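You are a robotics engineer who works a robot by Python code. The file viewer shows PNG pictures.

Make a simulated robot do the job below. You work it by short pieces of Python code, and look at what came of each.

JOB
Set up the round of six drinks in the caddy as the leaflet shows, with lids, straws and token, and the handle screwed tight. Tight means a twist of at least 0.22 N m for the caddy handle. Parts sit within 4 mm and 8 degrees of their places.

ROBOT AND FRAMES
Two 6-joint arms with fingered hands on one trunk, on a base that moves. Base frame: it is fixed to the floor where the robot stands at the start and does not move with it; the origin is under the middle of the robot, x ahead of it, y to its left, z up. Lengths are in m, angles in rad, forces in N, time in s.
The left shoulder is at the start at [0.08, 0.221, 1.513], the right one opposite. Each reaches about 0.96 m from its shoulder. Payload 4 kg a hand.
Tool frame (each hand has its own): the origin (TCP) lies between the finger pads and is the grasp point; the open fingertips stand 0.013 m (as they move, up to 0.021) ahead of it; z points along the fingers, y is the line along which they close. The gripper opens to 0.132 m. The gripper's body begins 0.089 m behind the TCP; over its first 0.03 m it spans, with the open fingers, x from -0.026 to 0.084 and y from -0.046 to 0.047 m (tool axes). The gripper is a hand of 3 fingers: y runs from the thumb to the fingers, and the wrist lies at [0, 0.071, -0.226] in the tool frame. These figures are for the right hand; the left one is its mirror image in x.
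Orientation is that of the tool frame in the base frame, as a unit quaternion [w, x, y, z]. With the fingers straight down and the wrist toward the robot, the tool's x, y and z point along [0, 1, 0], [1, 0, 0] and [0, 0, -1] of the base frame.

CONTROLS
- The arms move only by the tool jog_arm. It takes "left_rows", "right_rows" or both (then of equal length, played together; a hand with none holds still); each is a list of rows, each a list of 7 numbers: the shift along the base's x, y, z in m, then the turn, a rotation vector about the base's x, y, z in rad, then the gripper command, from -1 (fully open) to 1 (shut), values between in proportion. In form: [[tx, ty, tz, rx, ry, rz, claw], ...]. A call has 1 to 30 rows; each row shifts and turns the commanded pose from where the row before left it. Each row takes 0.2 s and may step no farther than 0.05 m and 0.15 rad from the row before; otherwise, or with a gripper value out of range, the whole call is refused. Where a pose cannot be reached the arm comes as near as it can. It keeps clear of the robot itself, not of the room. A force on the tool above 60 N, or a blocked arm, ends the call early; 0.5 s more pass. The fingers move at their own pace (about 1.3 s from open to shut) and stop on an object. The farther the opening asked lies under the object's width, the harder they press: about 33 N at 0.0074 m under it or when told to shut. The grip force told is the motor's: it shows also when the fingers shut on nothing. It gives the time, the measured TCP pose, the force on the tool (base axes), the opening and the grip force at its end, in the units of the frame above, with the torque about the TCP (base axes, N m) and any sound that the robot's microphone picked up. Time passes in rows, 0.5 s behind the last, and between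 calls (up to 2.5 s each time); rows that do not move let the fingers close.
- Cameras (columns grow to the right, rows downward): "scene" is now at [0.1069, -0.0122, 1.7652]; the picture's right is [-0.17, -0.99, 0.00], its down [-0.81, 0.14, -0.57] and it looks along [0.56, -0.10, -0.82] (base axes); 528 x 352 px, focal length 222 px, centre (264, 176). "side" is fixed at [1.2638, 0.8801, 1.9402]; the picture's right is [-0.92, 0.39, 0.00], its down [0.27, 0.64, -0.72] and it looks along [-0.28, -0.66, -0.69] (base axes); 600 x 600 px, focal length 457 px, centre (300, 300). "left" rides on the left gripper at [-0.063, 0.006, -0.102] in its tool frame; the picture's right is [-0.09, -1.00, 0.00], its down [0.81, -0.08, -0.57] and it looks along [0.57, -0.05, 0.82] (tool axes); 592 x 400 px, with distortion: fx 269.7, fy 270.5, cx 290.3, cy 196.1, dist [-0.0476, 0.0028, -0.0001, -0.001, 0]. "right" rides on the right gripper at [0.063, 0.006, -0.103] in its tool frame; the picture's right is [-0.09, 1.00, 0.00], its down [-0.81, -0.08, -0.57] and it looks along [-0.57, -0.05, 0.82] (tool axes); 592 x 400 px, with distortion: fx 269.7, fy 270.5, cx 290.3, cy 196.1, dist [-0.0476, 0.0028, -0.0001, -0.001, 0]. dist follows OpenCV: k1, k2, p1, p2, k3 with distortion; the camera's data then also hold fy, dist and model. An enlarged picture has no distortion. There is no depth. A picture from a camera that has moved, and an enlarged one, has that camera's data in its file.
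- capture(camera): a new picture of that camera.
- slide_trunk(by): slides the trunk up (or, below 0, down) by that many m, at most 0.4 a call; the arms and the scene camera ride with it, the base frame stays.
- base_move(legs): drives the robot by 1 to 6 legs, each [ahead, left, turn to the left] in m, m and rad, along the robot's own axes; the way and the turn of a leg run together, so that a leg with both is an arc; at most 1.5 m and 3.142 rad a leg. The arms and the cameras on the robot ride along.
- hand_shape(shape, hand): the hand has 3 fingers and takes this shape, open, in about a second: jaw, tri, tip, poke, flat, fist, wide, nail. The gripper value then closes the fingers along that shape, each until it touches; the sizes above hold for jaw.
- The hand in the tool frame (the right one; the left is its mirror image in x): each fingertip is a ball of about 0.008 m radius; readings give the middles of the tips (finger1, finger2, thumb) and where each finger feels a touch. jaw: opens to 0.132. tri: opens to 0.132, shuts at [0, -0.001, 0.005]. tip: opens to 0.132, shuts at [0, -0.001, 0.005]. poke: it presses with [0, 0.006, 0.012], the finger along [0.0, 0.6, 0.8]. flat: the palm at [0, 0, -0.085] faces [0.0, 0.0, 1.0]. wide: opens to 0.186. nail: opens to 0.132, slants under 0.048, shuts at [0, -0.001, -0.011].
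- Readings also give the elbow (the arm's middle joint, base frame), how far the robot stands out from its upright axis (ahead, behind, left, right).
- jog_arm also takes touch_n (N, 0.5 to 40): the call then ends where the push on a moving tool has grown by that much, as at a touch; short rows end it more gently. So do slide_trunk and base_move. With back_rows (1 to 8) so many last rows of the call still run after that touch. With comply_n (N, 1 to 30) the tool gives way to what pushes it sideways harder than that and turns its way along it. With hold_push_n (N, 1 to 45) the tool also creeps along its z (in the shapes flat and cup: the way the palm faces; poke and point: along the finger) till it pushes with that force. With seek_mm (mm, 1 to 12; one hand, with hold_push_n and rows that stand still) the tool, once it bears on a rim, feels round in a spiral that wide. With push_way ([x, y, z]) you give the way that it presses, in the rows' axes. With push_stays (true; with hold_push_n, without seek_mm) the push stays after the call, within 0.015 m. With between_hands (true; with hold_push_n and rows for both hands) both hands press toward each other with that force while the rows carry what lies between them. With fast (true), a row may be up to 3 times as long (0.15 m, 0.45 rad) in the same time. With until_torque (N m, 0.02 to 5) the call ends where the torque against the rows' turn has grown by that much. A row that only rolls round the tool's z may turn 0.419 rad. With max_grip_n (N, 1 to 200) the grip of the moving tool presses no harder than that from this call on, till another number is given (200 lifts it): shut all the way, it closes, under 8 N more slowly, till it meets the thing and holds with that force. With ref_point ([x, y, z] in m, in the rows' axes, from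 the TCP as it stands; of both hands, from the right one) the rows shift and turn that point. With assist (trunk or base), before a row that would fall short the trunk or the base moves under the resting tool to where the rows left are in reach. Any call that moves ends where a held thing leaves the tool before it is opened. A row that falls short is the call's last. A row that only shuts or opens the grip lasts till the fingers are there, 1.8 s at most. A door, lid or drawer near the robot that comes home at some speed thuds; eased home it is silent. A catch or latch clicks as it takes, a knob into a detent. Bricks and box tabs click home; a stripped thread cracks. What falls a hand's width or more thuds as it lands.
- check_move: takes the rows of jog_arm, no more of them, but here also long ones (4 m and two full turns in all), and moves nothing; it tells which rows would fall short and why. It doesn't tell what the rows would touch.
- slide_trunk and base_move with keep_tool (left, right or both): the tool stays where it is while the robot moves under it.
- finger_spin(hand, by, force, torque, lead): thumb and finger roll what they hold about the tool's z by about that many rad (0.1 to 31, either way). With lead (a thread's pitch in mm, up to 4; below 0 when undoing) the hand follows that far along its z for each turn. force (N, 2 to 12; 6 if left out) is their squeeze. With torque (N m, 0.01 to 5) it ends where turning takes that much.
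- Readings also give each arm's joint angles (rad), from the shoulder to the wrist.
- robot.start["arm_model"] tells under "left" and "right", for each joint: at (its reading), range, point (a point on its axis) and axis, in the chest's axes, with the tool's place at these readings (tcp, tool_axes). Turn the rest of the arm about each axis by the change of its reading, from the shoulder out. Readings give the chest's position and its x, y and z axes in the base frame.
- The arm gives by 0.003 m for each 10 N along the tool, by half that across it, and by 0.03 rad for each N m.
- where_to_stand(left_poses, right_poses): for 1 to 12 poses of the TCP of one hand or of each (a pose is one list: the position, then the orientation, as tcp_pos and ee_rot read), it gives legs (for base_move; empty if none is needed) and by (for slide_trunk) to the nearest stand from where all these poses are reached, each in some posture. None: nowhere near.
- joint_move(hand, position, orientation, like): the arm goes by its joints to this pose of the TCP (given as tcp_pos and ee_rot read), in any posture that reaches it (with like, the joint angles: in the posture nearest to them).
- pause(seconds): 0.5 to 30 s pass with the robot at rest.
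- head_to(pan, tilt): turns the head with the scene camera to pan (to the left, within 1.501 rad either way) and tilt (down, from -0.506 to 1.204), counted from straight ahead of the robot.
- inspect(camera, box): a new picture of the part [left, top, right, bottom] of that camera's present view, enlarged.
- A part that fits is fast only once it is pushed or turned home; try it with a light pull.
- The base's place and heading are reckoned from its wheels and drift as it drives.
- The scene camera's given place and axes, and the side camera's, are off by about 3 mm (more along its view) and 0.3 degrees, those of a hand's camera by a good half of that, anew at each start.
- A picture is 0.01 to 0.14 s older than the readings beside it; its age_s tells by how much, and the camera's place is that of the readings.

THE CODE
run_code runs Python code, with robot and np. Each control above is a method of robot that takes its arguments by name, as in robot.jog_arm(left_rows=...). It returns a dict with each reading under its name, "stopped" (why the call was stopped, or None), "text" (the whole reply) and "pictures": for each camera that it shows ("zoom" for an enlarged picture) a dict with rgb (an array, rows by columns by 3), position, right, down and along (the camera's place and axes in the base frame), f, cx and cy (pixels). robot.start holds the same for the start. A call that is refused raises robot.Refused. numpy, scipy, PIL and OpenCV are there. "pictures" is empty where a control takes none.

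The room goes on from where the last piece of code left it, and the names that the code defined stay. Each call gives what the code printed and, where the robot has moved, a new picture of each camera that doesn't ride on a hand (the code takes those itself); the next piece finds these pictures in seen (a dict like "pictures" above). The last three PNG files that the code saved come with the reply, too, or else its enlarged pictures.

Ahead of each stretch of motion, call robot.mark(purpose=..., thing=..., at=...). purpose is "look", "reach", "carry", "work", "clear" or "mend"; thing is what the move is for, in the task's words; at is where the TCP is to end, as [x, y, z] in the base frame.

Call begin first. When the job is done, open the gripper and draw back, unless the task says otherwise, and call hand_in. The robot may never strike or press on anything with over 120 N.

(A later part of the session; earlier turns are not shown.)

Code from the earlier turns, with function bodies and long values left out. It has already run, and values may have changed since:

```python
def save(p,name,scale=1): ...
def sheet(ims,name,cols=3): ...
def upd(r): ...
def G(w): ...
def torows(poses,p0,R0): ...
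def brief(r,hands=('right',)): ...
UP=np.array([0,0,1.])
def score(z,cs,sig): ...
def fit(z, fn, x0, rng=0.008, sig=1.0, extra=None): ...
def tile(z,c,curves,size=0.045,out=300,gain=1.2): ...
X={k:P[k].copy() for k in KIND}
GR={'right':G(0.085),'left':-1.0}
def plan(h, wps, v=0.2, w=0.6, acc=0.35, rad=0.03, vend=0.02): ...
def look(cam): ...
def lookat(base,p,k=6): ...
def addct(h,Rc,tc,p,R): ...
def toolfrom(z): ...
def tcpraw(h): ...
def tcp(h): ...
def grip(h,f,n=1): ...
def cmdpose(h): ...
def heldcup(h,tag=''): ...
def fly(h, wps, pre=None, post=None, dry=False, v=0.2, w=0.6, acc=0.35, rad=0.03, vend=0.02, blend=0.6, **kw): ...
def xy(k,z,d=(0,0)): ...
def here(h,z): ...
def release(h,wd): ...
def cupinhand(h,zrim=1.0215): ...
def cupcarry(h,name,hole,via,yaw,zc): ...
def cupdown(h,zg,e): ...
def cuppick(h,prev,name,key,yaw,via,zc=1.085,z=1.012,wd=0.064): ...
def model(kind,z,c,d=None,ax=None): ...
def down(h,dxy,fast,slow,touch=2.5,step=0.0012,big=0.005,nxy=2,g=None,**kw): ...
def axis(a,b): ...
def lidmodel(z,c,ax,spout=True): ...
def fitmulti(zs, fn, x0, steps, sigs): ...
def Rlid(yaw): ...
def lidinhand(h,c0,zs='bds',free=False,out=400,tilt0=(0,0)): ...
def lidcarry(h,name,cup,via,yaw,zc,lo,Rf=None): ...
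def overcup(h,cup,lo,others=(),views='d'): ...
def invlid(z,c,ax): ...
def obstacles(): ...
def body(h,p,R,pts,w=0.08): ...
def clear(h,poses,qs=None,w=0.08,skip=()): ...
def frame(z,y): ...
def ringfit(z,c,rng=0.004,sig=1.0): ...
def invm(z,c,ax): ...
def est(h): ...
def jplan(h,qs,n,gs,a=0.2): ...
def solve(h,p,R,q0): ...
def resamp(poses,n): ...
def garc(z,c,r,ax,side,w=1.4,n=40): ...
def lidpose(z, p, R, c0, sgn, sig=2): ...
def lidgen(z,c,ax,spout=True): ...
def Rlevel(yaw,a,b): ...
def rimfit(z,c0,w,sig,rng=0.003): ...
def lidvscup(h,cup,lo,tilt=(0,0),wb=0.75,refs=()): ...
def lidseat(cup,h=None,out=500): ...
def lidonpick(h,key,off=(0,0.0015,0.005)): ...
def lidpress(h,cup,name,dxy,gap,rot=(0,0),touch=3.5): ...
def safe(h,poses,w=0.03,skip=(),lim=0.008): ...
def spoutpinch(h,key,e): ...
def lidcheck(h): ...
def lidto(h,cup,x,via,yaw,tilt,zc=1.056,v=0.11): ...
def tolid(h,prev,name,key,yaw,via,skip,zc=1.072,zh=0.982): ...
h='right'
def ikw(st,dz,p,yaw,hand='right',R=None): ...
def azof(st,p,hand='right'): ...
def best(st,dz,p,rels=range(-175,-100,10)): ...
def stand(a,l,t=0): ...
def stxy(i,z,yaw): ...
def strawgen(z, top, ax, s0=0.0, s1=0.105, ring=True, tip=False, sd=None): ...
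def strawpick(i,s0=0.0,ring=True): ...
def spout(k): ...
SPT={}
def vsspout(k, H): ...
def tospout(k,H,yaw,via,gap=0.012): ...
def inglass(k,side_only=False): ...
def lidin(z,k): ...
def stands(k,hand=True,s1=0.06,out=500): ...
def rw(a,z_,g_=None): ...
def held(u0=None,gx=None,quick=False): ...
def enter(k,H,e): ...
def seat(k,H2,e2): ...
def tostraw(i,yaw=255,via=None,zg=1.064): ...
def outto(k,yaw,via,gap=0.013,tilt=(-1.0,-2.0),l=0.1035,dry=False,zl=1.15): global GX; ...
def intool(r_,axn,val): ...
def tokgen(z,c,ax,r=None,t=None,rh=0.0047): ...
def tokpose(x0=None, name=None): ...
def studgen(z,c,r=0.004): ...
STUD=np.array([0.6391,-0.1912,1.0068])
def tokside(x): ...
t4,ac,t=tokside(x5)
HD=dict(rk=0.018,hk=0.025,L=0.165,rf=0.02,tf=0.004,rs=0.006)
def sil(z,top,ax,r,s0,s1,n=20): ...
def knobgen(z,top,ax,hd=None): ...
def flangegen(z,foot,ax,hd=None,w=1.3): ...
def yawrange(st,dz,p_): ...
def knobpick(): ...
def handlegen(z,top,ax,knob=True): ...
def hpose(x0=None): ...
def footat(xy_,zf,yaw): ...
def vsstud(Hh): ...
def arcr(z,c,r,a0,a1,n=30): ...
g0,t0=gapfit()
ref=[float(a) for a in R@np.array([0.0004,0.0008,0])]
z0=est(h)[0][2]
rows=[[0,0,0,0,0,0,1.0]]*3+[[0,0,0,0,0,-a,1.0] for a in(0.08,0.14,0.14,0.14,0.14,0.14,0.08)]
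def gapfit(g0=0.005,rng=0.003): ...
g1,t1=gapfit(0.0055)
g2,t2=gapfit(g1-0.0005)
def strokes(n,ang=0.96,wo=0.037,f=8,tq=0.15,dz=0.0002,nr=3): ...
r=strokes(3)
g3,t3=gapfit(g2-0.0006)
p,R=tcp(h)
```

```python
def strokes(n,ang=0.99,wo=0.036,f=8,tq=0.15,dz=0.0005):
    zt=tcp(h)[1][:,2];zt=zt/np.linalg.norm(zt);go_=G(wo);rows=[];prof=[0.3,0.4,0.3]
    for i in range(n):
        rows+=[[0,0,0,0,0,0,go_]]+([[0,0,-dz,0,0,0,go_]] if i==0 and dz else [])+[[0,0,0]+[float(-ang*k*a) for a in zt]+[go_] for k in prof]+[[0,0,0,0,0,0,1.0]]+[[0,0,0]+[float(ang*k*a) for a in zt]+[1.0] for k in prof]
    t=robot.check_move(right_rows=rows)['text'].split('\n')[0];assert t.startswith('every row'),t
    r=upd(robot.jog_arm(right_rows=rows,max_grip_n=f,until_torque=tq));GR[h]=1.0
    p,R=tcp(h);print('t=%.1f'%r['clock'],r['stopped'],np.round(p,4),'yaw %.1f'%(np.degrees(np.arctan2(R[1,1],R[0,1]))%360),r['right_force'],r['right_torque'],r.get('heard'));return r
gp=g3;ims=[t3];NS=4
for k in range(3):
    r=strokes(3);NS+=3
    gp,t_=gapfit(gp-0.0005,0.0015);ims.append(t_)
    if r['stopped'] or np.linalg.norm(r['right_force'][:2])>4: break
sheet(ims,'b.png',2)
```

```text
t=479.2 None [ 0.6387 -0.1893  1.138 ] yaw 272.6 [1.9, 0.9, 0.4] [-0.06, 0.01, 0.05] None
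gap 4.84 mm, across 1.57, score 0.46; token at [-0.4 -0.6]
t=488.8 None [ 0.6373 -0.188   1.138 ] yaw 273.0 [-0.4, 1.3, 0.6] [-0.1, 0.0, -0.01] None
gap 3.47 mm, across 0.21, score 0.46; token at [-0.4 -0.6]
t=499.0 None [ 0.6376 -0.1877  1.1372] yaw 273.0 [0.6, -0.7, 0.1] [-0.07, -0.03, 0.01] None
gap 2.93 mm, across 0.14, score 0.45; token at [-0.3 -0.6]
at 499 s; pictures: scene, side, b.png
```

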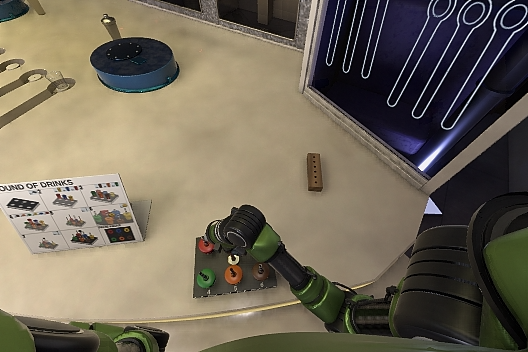

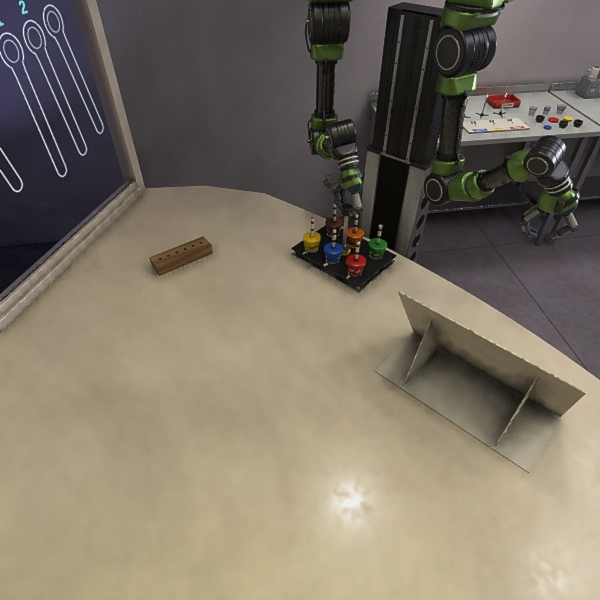

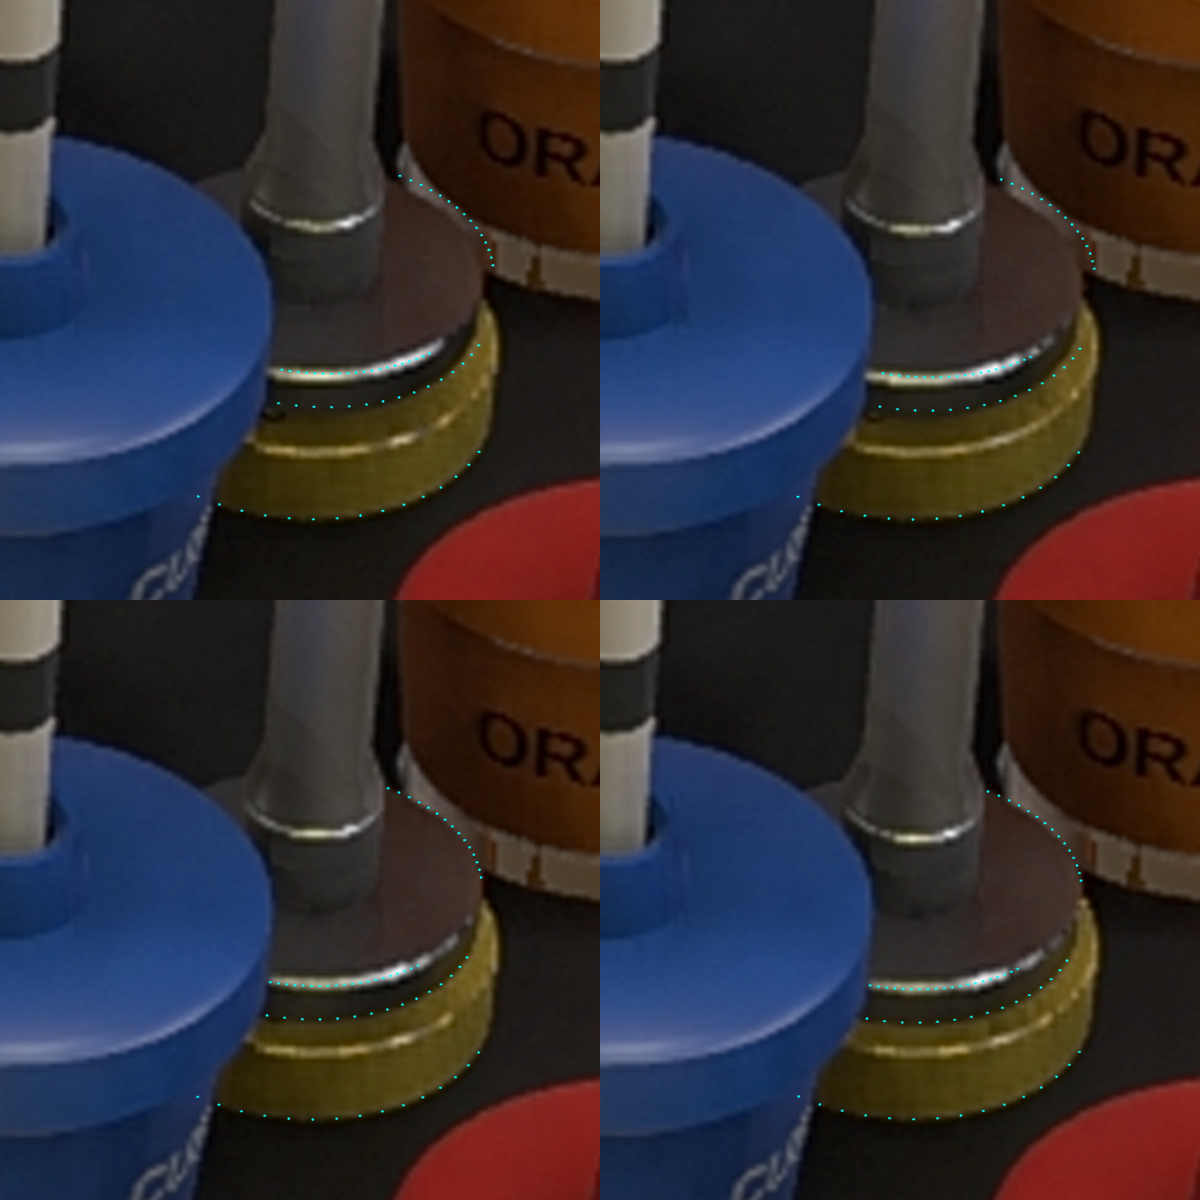

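```python
ims=[]
for k in range(3):
    r=strokes(3,tq=0.13);NS+=3
    gp,t_=gapfit(gp-0.00055,0.0006);ims.append(t_)
    if r['stopped'] or np.linalg.norm(r['right_force'][:2])>4 or gp<0.0012: break
sheet(ims,'b.png',3)
```

```text
t=508.8 None [ 0.6385 -0.1896  1.1374] yaw 273.2 [1.6, 0.8, -0.2] [-0.06, 0.0, 0.05] None
gap 2.38 mm, across 0.01, score 0.46; token at [-0.3 -0.6]
t=518.5 None [ 0.6386 -0.1884  1.1372] yaw 273.2 [1.8, -0.1, 2.3] [-0.1, 0.02, 0.01] None
gap 1.80 mm, across 0.07, score 0.46; token at [-0.3 -0.6]
t=528.2 None [ 0.6392 -0.1884  1.1361] yaw 273.3 [1.3, 1.3, 1.5] [-0.05, 0.03, 0.14] None
gap 1.70 mm, across 0.12, score 0.46; token at [-0.3 -0.6]
at 528 s; pictures: scene, side, b.png
```

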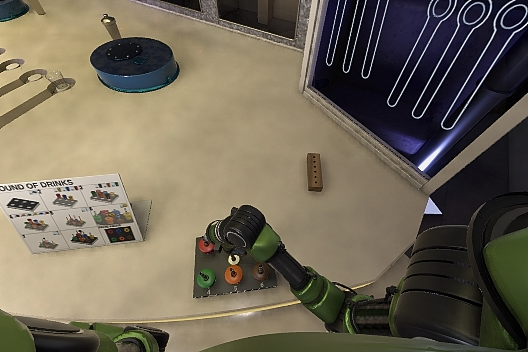

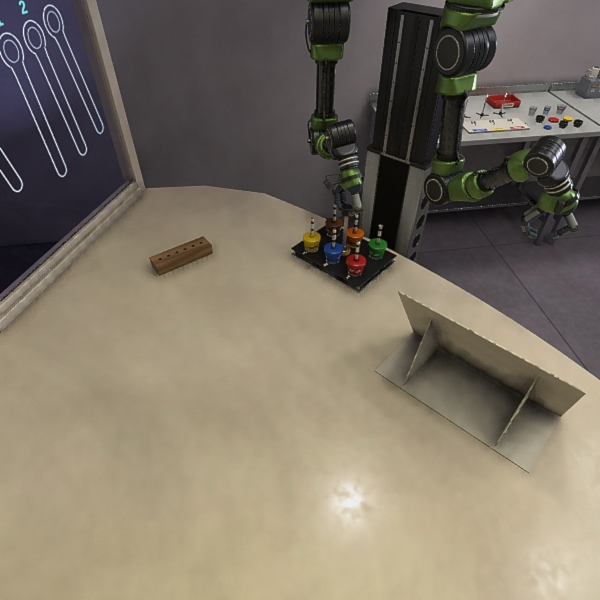

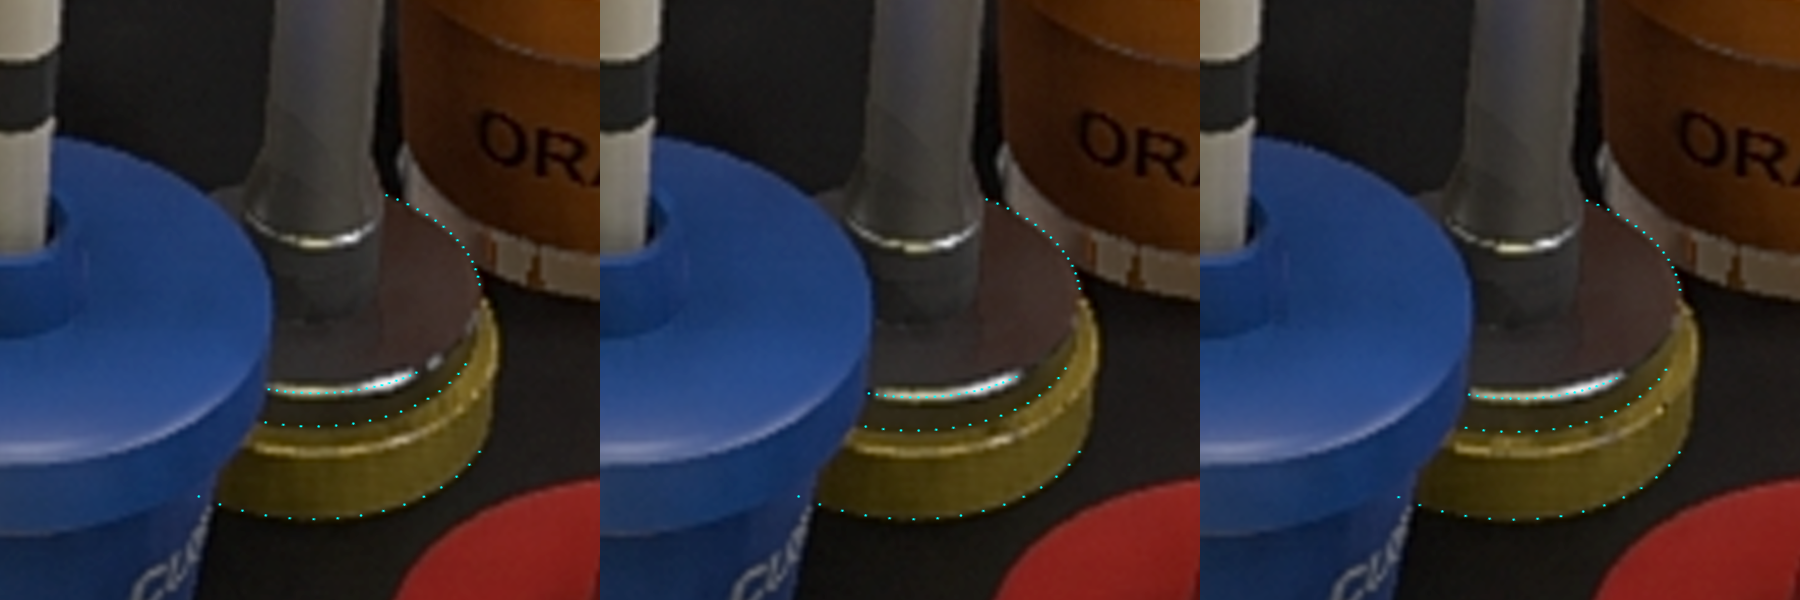

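```python
def lidsnow():
    D=look('side');out={}
    for k in SPT:
        z=lookat(D,SPT[k],6);c,_=lidin(z,k);out[k]=c
    print({k:np.round((v-SPT[k])[:2]*1000,1).tolist() for k,v in out.items()});return out
L0=lidsnow()
robot.mark(purpose='work',thing='caddy handle',at=[float(a) for a in tcp(h)[0]])
zt=tcp(h)[1][:,2];go_=G(0.036)
rows=[[0,0,0,0,0,0,go_]]+[[0,0,0]+[float(-0.9*k*a) for a in zt]+[go_] for k in (0.3,0.4,0.3)]+[[0,0,0,0,0,0,1.0]]*3
r=upd(robot.jog_arm(right_rows=rows,max_grip_n=24));GR[h]=1.0;brief(r);print(r['right_fingertips'])
p,R=tcp(h);zb=lookat(look(h),p+R@np.array([0,0,0.0]),1.5);save(zb,'a.png',1.6)
zk0=lookat(look('side'),np.r_[STUD[:2],1.15],6);sheet([tile(zk0,np.r_[STUD[:2],1.15],[],size=0.05,out=700)],'b.png')
```

```text
{'c1': [0.3, -0.4], 'c2': [0.4, -0.4], 'c3': [0.3, -0.4], 'c4': [-0.8, 0.9], 'c5': [0.3, -0.7], 'c6': [0.4, 0.5]}
t=531.2 stopped=None
 right p=[ 0.6372 -0.1876  1.1362] yaw=324.6 z=[ 0.013 -0.009] F=[-1.1, 0.4, 0.0] T=[-0.09, -0.19, -0.03] w=0.0279 gf=24.3
 left_mean force: [-0.17, -0.12, -0.06]
 right_mean force: [-0.73, -0.43, 0.05]
 right_touch: [[0.0074, 0.0171, -0.0048], [-0.0072, 0.0173, -0.0064], [0.0, -0.0151, -0.012]]
 right joints allow a turn about the tool's z of: [1.047, -0.175]
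[[0.0118, 0.0213, -0.0108], [-0.0117, 0.0218, -0.0116], [0.0003, -0.0223, -0.0129]]
at 531 s; pictures: scene, side, a.png, b.png
```

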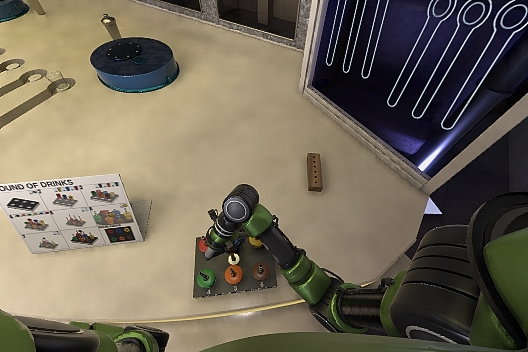

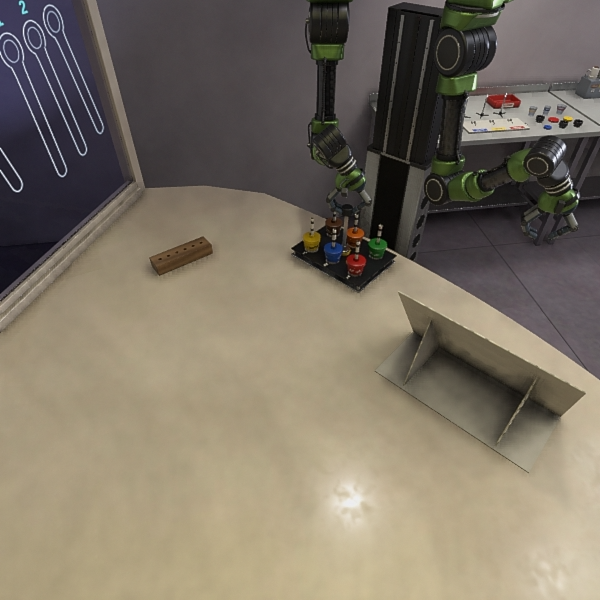

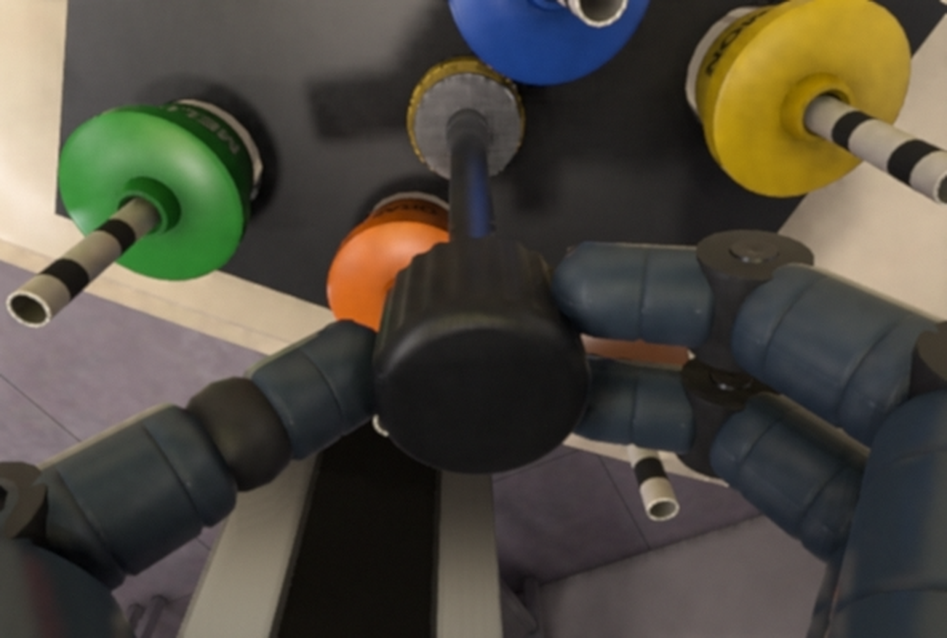

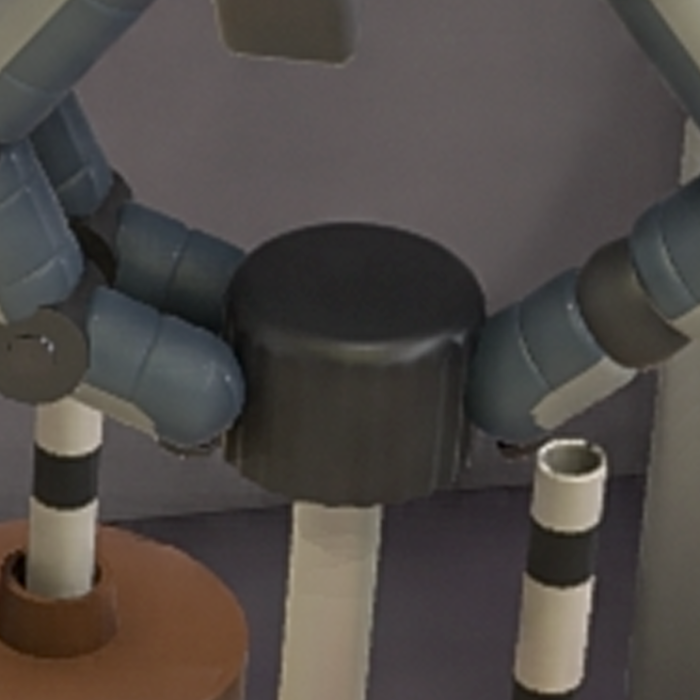

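```python
p,R=tcp(h);ref=[float(a) for a in R@np.array([0.0,0.001,0])]
r=upd(robot.jog_arm(right_rows=[[0,0,0,0,0,-0.025,1.0]]*28,until_torque=0.28,ref_point=ref));brief(r);print(r.get('heard'),r['right_fingertips'])
L1=lidsnow();gp,t_=gapfit(gp,0.0008);sheet([t_],'b.png')
```

```text
t=535.5 stopped=stopped in row 11 (right hand): the torque grew by the amount asked; the commanded pose is now the measured one
 right p=[ 0.6376 -0.1872  1.1364] yaw=311.3 z=[ 0.019 -0.015] F=[0.3, 0.7, 0.3] T=[-0.09, -0.12, 0.08] w=0.0279 gf=23.8
 right_touch: [[0.0069, 0.0173, -0.005], [-0.0067, 0.0168, -0.0059], [-0.0002, -0.0163, -0.0125]]
 right joints allow a turn about the tool's z of: [0.698, -0.349]
 stopped in row 11 (right hand): the torque grew by the amount asked; the commanded pose is now the measured one
None [[0.0118, 0.0213, -0.0108], [-0.0117, 0.0218, -0.0116], [0.0003, -0.0223, -0.0129]]
{'c1': [0.3, -0.4], 'c2': [0.4, -0.4], 'c3': [0.2, -0.3], 'c4': [-0.7, 0.9], 'c5': [0.3, -0.7], 'c6': [0.1, 0.0]}
gap 1.71 mm, across 0.13, score 0.46; token at [-0.3 -0.7]
at 535 s; pictures: scene, side, b.png
```

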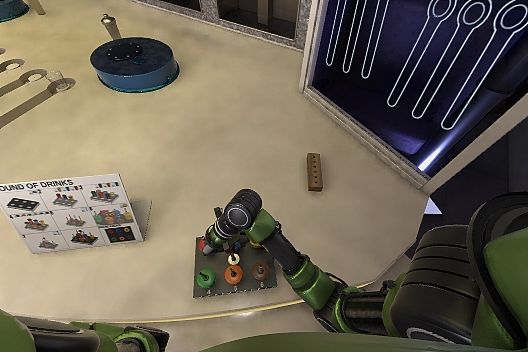

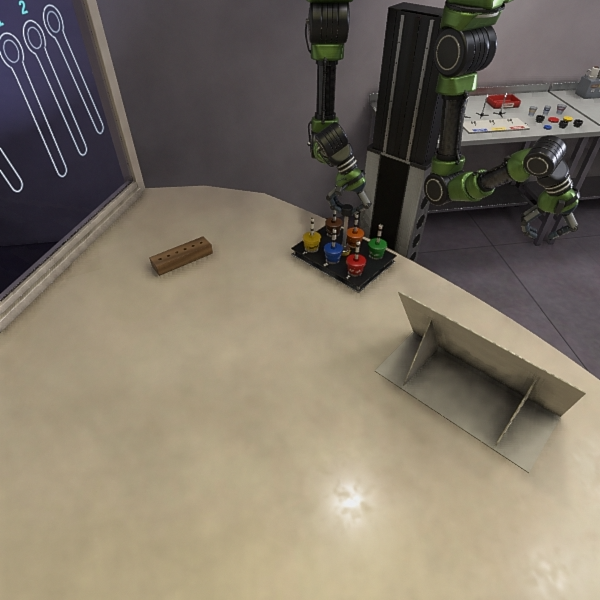

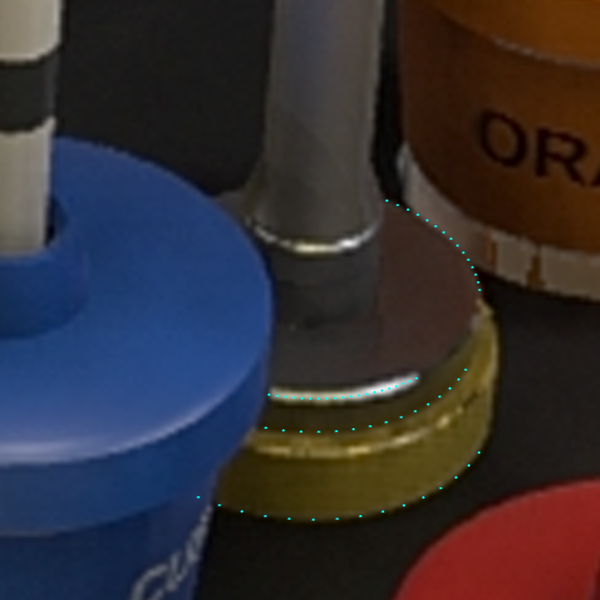

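```python
p,R=tcp(h);ref=[float(a) for a in R@np.array([0.0,0.001,0])]
r=upd(robot.jog_arm(right_rows=[[0,0,0,0,0,-0.015,1.0]]*7,until_torque=0.30,ref_point=ref));brief(r);print(r.get('heard'))
```

```text
t=538.4 stopped=None
 right p=[ 0.6385 -0.1901  1.1349] yaw=306.0 z=[ 0.02  -0.016] F=[0.1, -1.3, -0.7] T=[-0.06, -0.1, 0.32] w=0.0279 gf=24.3
 right_touch: [[0.0066, 0.0165, -0.005], [-0.0077, 0.0166, -0.006], [0.0003, -0.0162, -0.0119]]
 right joints allow a turn about the tool's z of: [0.698, -0.524]
None
at 538 s; pictures: scene, side
```

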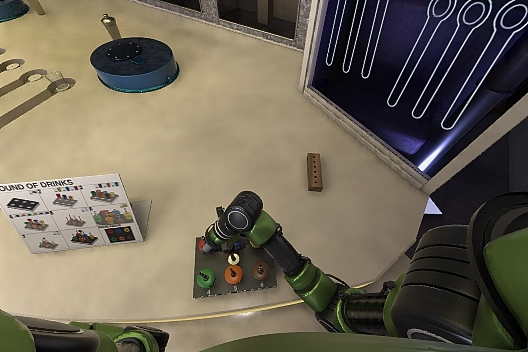

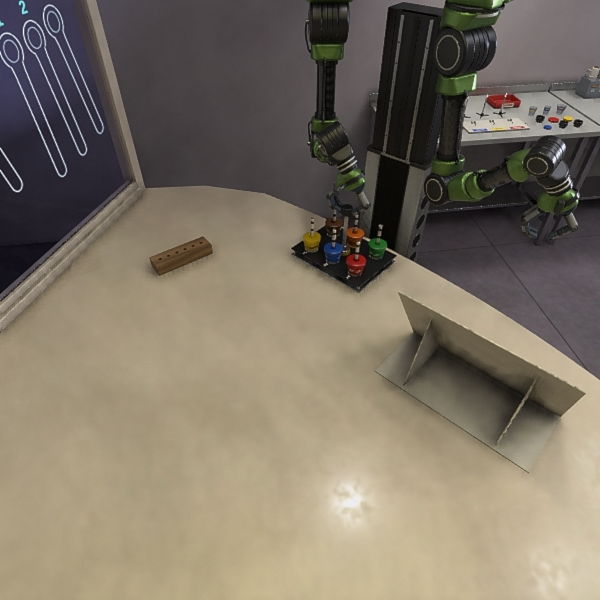

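```python
end=np.array([0.80,-0.50,1.19])
robot.mark(purpose='clear',thing='caddy handle',at=[float(a) for a in end])
release(h,0.046)
p,R=tcp(h)
wp=[(np.r_[p[:2],1.187],302,G(0.046)),(np.array([0.72,-0.27,1.187]),285,G(0.046)),(end,250,-1.0)]
poses=plan(h,wp,v=0.2,rad=0.012);rows=torows(poses,p,R)
print(np.round([q[0] for q in poses[:6]],3));t=robot.check_move(right_rows=rows)['text'].split('\n')[0];print(len(rows),t);assert t.startswith('every row')
lr=[[0,0,0,0,0,0,float(np.interp(i,[0,len(rows)-1],[GR['left'],-1]))] for i in range(len(rows))]
r=upd(robot.jog_arm(right_rows=rows,left_rows=lr));GR['right']=GR['left']=-1.0;brief(r,('right','left'))
```

```text
t=539.6 stopped=None
 right p=[ 0.6374 -0.1877  1.1352] yaw=305.1 z=[ 0.018 -0.009] F=[0.2, -1.0, 0.0] T=[-0.02, 0.0, 0.01] w=0.0458 gf=0.0
 left_mean force: [0.11, -0.14, 0.06]
 right_mean force: [0.12, -0.36, -0.29]
 right joints allow a turn about the tool's z of: [0.698, -0.524]
[[ 0.637 -0.188  1.147]
 [ 0.637 -0.188  1.172]
 [ 0.653 -0.203  1.187]
 [ 0.68  -0.23   1.187]
 [ 0.707 -0.257  1.187]
 [ 0.726 -0.288  1.187]]
14 right hand would fall short: row 9, 10, 11 (row 9: joint 3 at its end (1 is at the shoulder); short by 0.01 m and 0.017 rad; no clear posture reaches the last pose from here; it does with the base -0.1 m ahead and 0.0 to the left; it does with the tool turned by [0.244, -0.087, 0.0] rad about the base axes; with assist the robot looks for a place from which the rows are in reach)
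Traceback (most recent call last):
  File "code174", line 7, in <module>
    print(np.round([q[0] for q in poses[:6]],3));t=robot.check_move(right_rows=rows)['text'].split('\n')[0];print(len(rows),t);assert t.startswith('every row')
                                                                                                                                      ~~~~~~~~~~~~^^^^^^^^^^^^^
AssertionError
at 540 s; pictures: scene, side
```

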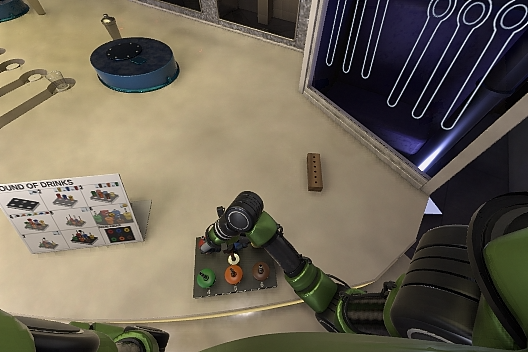

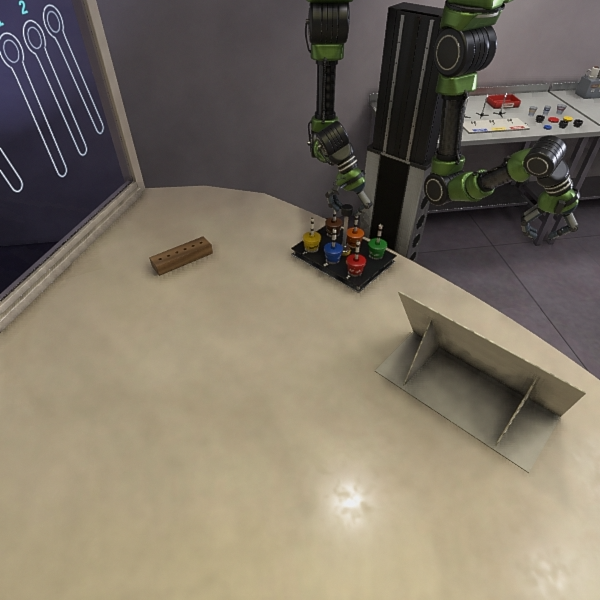

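```python
end=np.array([0.93,-0.50,1.18])
robot.mark(purpose='clear',thing='caddy handle',at=[float(a) for a in end])
p,R=tcp(h)
wp=[(np.r_[p[:2],1.19],302,G(0.046)),(np.array([0.76,-0.25,1.188]),282,G(0.046)),(end,250,-1.0)]
poses=plan(h,wp,v=0.2,acc=0.2,rad=0.012);rows=torows(poses,p,R)
print(np.round([q[0] for q in poses[:6]],3));t=robot.check_move(right_rows=rows)['text'].split('\n')[0];print(len(rows),t);assert t.startswith('every row')
lr=[[0,0,0,0,0,0,float(np.interp(i,[0,len(rows)-1],[GR['left'],-1]))] for i in range(len(rows))]
r=upd(robot.jog_arm(right_rows=rows,left_rows=lr));GR['right']=GR['left']=-1.0;brief(r,('right','left'))
D=look('side');S=look('scene');c=np.r_[STUD[:2],1.05]
save(lookat(D,c,5),'a.png',2);save(lookat(S,c,3.6),'b.png',2.5)
for k in SPT: y,_,_=stands(k,hand=False)
for k in SPT: lidseat(k)
```

```text
[[ 0.637 -0.188  1.145]
 [ 0.637 -0.188  1.162]
 [ 0.639 -0.189  1.186]
 [ 0.665 -0.202  1.19 ]
 [ 0.699 -0.219  1.189]
 [ 0.734 -0.237  1.188]]
18 every row is in reach
t=544.3 stopped=None
 right p=[ 0.9314 -0.5002  1.1811] yaw=250.1 z=[-0.002  0.002] F=[0.6, 0.0, 0.1] T=[-0.01, 0.04, 0.04] w=0.1317 gf=0.1
 left p=[0.2496 0.2006 1.1971] yaw=319.9 z=[ 0.005 -0.001] F=[-0.2, 0.3, 0.5] T=[0.01, 0.01, -0.01] w=0.1313 gf=0.0
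 left joints allow a turn about the tool's z of: [0.349, -0.524]
 right joints allow a turn about the tool's z of: [0.873, 0.0]
c1 lid d [[0.3, -0.4], [0.1, 0.2]] straw off [-0.1 -0. ] tilt [ 0.2 -0.1] top z 1.1043 foot off [-0.4  0.2] score 0.52
c2 lid d [[0.4, -0.4], [-0.0, 0.1]] straw off [-0.  -0.3] tilt [ 0.2 -0.2] top z 1.1044 foot off [-0.3  0. ] score 0.52
c3 lid d [[0.2, -0.5], [-0.0, 0.0]] straw off [-0.5 -0.2] tilt [0. 0.] top z 1.1043 foot off [-0.6 -0.3] score 0.51
c4 lid d [[-0.7, 0.8], [-0.7, 1.4]] straw off [ 0.2 -0.3] tilt [-0.7  1.6] top z 1.1045 foot off [ 1.1 -2.5] score 0.53
c5 lid d [[0.3, -0.7], [-0.0, 0.0]] straw off [1.5 1.3] tilt [-1.2 -1.5] top z 1.1048 foot off [3.1 3.2] score 0.48
c6 lid d [[0.1, 0.1], [-0.4, 0.8]] straw off [-0.4  0.4] tilt [0.2 0.1] top z 1.1043 foot off [-0.6  0.3] score 0.48
c1 side: lid across -0.3 mm, top above rim 2.1 mm tilt [0.6 0.5] score 0.35
c2 side: lid across -0.5 mm, top above rim 1.8 mm tilt [0.4 0.6] score 0.36
c3 side: lid across -0.7 mm, top above rim 1.7 mm tilt [0.5 0.3] score 0.39
c4 side: lid across -0.1 mm, top above rim 1.5 mm tilt [0.4 1. ] score 0.39
c5 side: lid across 0.1 mm, top above rim 1.8 mm tilt [0.9 0.5] score 0.39
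c6 side: lid across -0.4 mm, top above rim 1.6 mm tilt [0.4 0.5] score 0.32
at 544 s; pictures: scene, side, a.png, b.png
```

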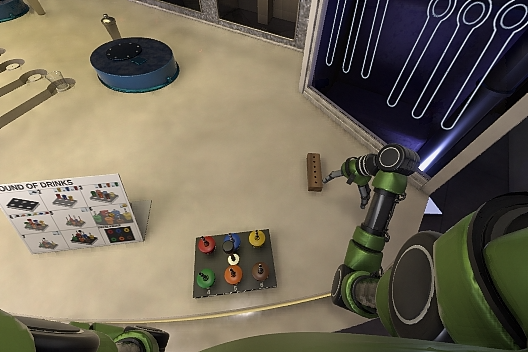

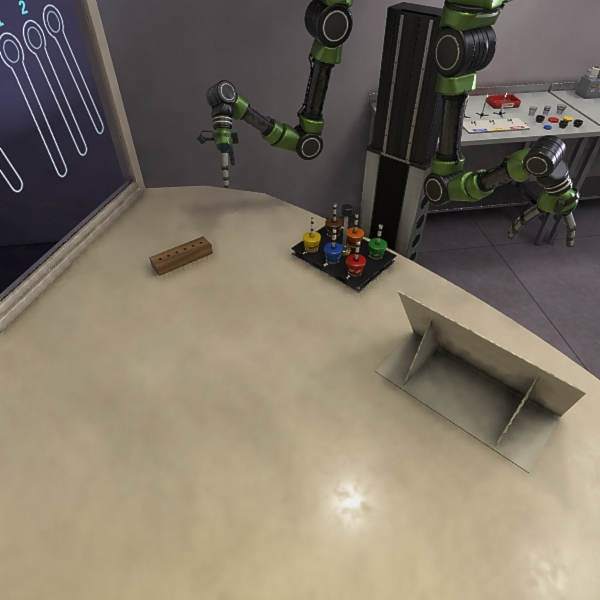

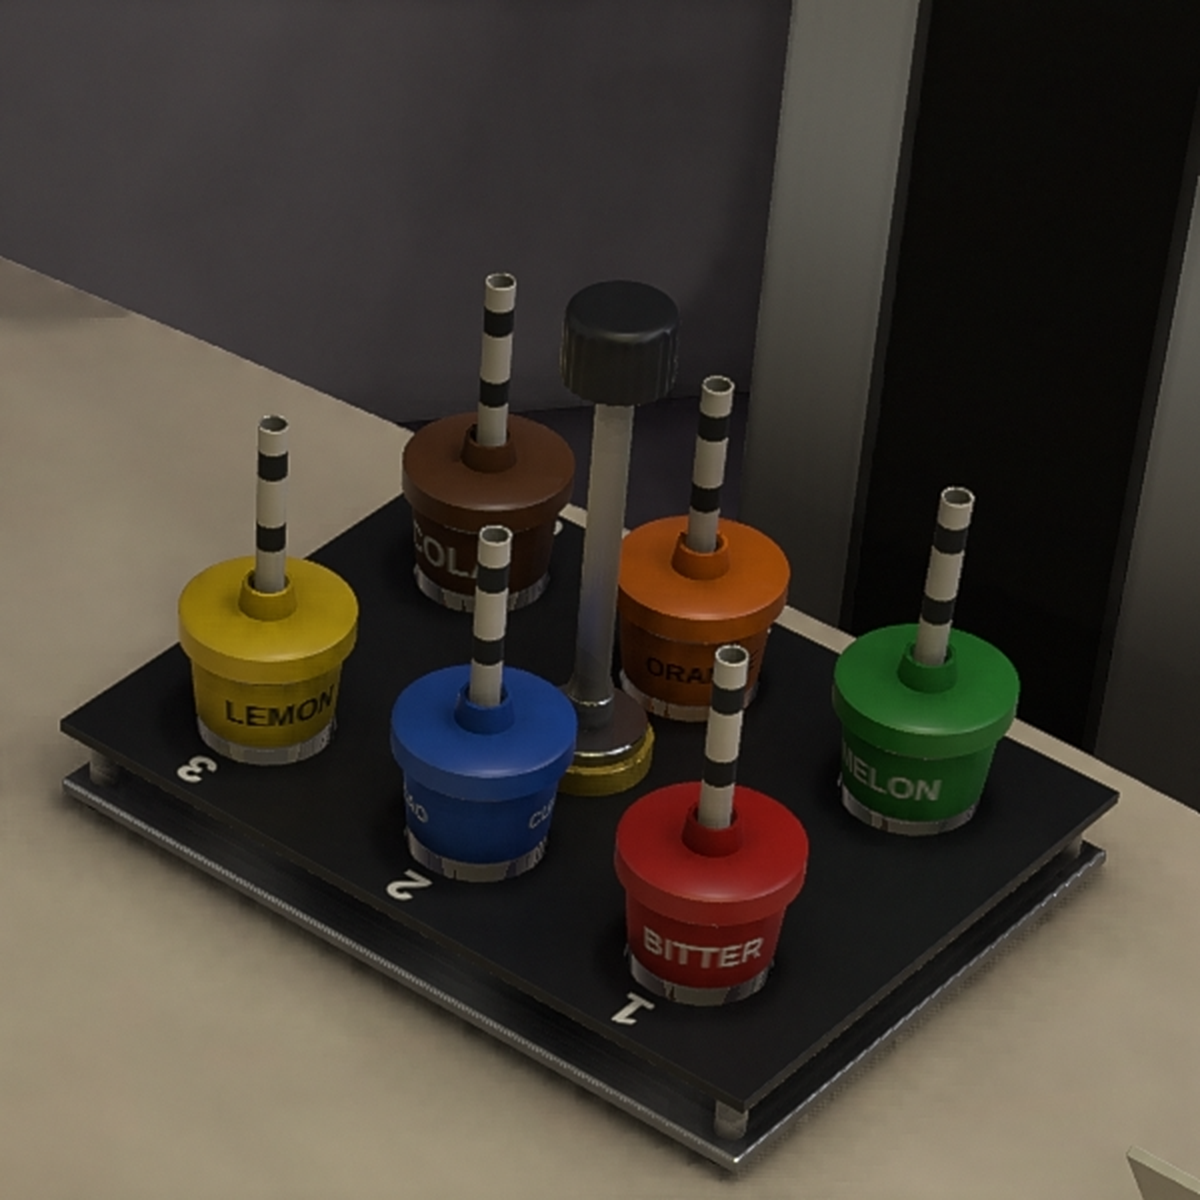

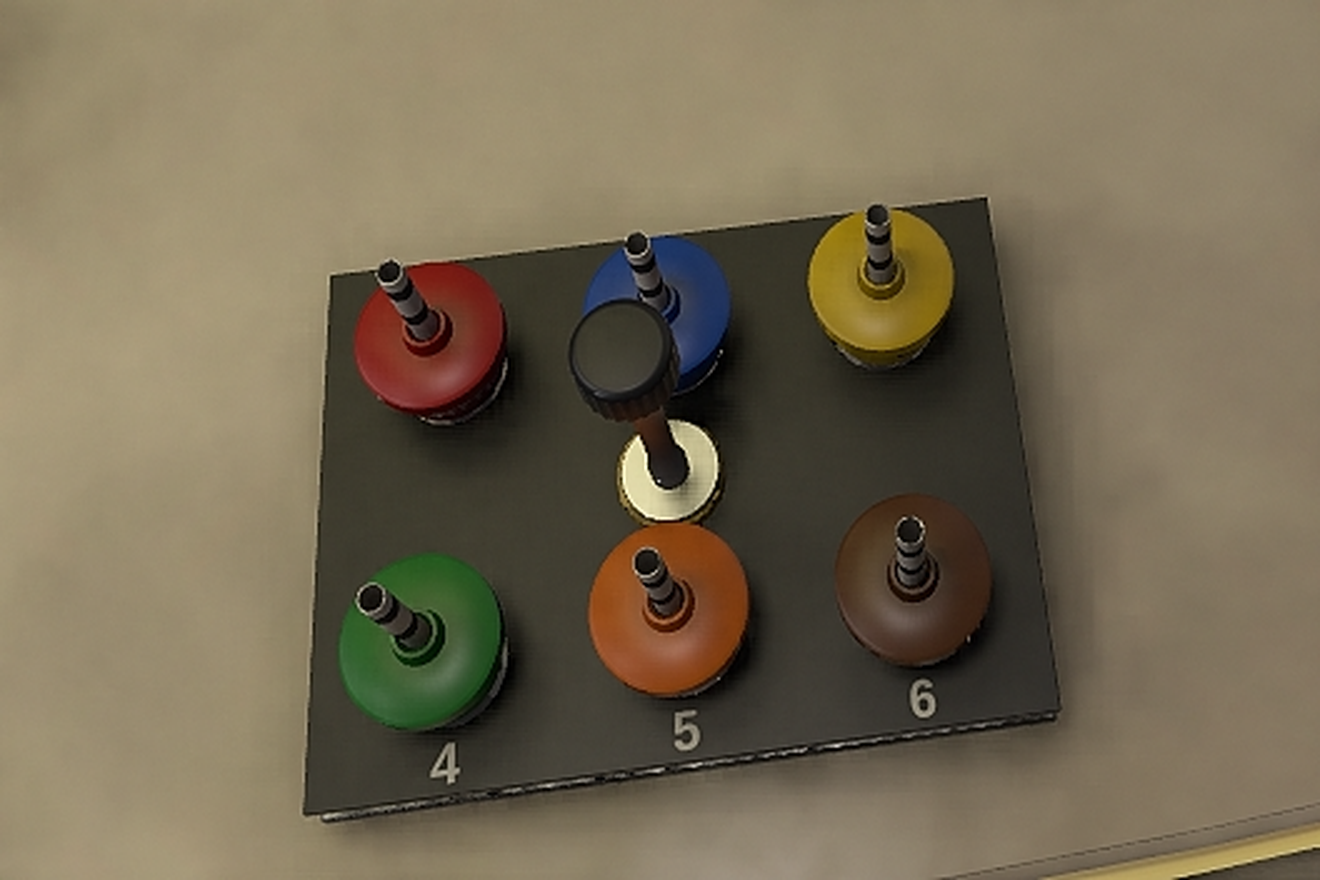

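```python
k='c5';zd=lookat(D,SPT[k]+[0,0,0.025],6);zs=lookat(S,SPT[k]+[0,0,0.025],6);Lc={z['cam']:lidin(z,k)[0] for z in(zd,zs)}
fn=lambda z,y:strawgen(z,Lc[z['cam']]+[y[0],y[1],0]+axis(y[2],y[3])*0.0623,axis(y[2],y[3]),0,0.058)
y,s=fitmulti([zd,zs],fn,[0,0,0,0],[.0002,.0002,.003,.003],[0.7,0.7]);print('c5 straw off',np.round(y[:2]*1000,1),'tilt',np.round(np.degrees(y[2:]),1),round(s,2),'foot',np.round((y[:2]-y[2:]*0.078)*1000,1))
ims=[tile(z,SPT[k]+[0,0,0.03],fn(z,y),size=0.045,out=600) for z in(zd,zs)]
c=np.r_[STUD[:2],1.15];z1=lookat(D,c,6);z2=lookat(S,c,6)
y,s=fitmulti([z1,z2],lambda z,y:knobgen(z,np.array(y),UP),[*STUD[:2],1.159],[.0005]*3,[1.0,1.0]);print('knob top',np.round(y,4),'off stud',np.round((y-STUD)[:2]*1000,1),'foot z %.4f'%(y[2]-HD['L']),round(s,2))
print({k:np.round((lidin(lookat(S,SPT[k],6),k)[0]-X['h'+k[1]])[:2]*1000,1).tolist() for k in SPT})
ims.append(tile(z1,c,knobgen(z1,np.array(y),UP),size=0.04,out=600));sheet(ims,'a.png')
```

```text
c5 straw off [ 0.4 -0.8] tilt [-0.1  0.7] 0.5 foot [ 0.5 -1.7]
knob top [ 0.639  -0.1906  1.1608] off stud [-0.1  0.6] foot z 0.9961 0.36
{'c1': [-0.2, -0.7], 'c2': [-0.5, -1.1], 'c3': [0.1, -1.3], 'c4': [0.2, 0.4], 'c5': [0.3, -0.1], 'c6': [-0.5, -0.9]}
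at 544 s; pictures: a.png
```

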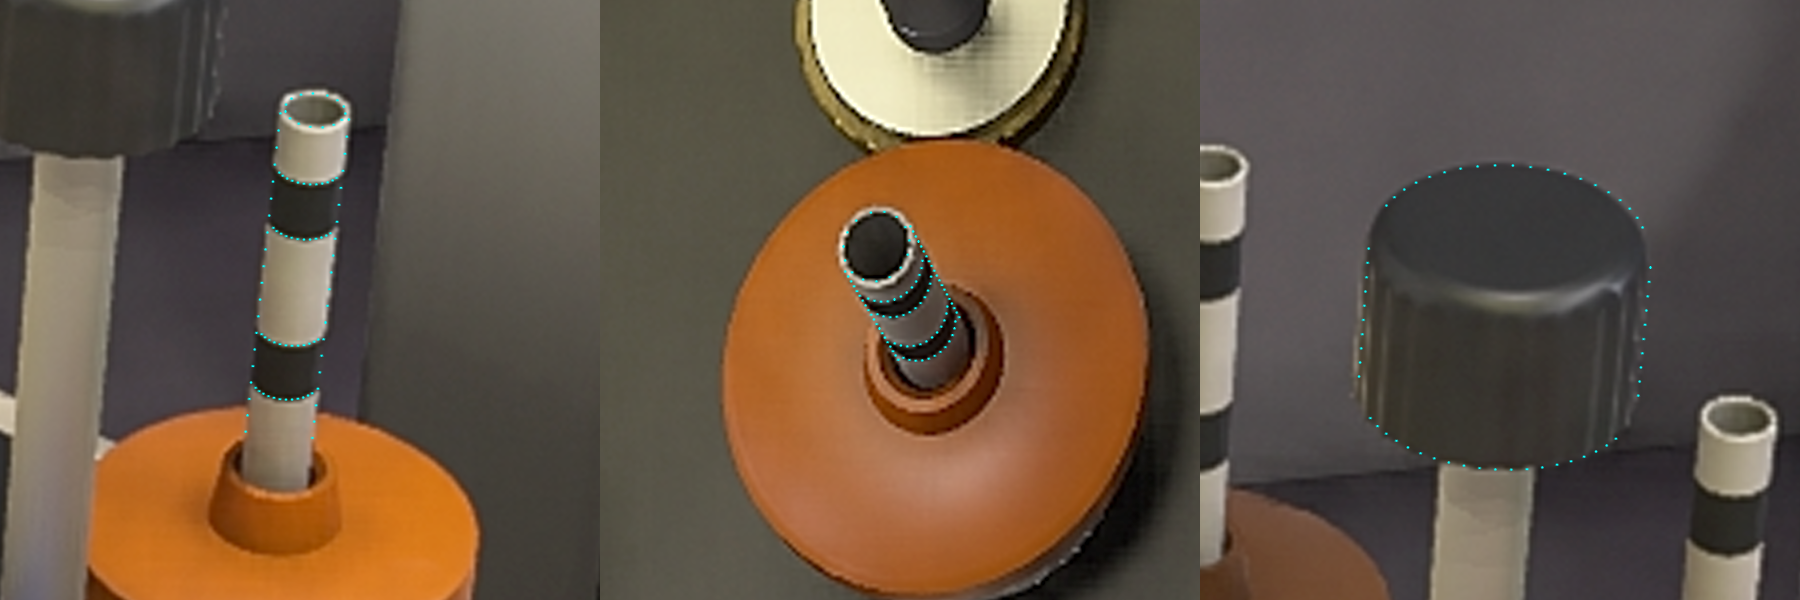

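Request:
hand_in()

```text
Handed in.
```

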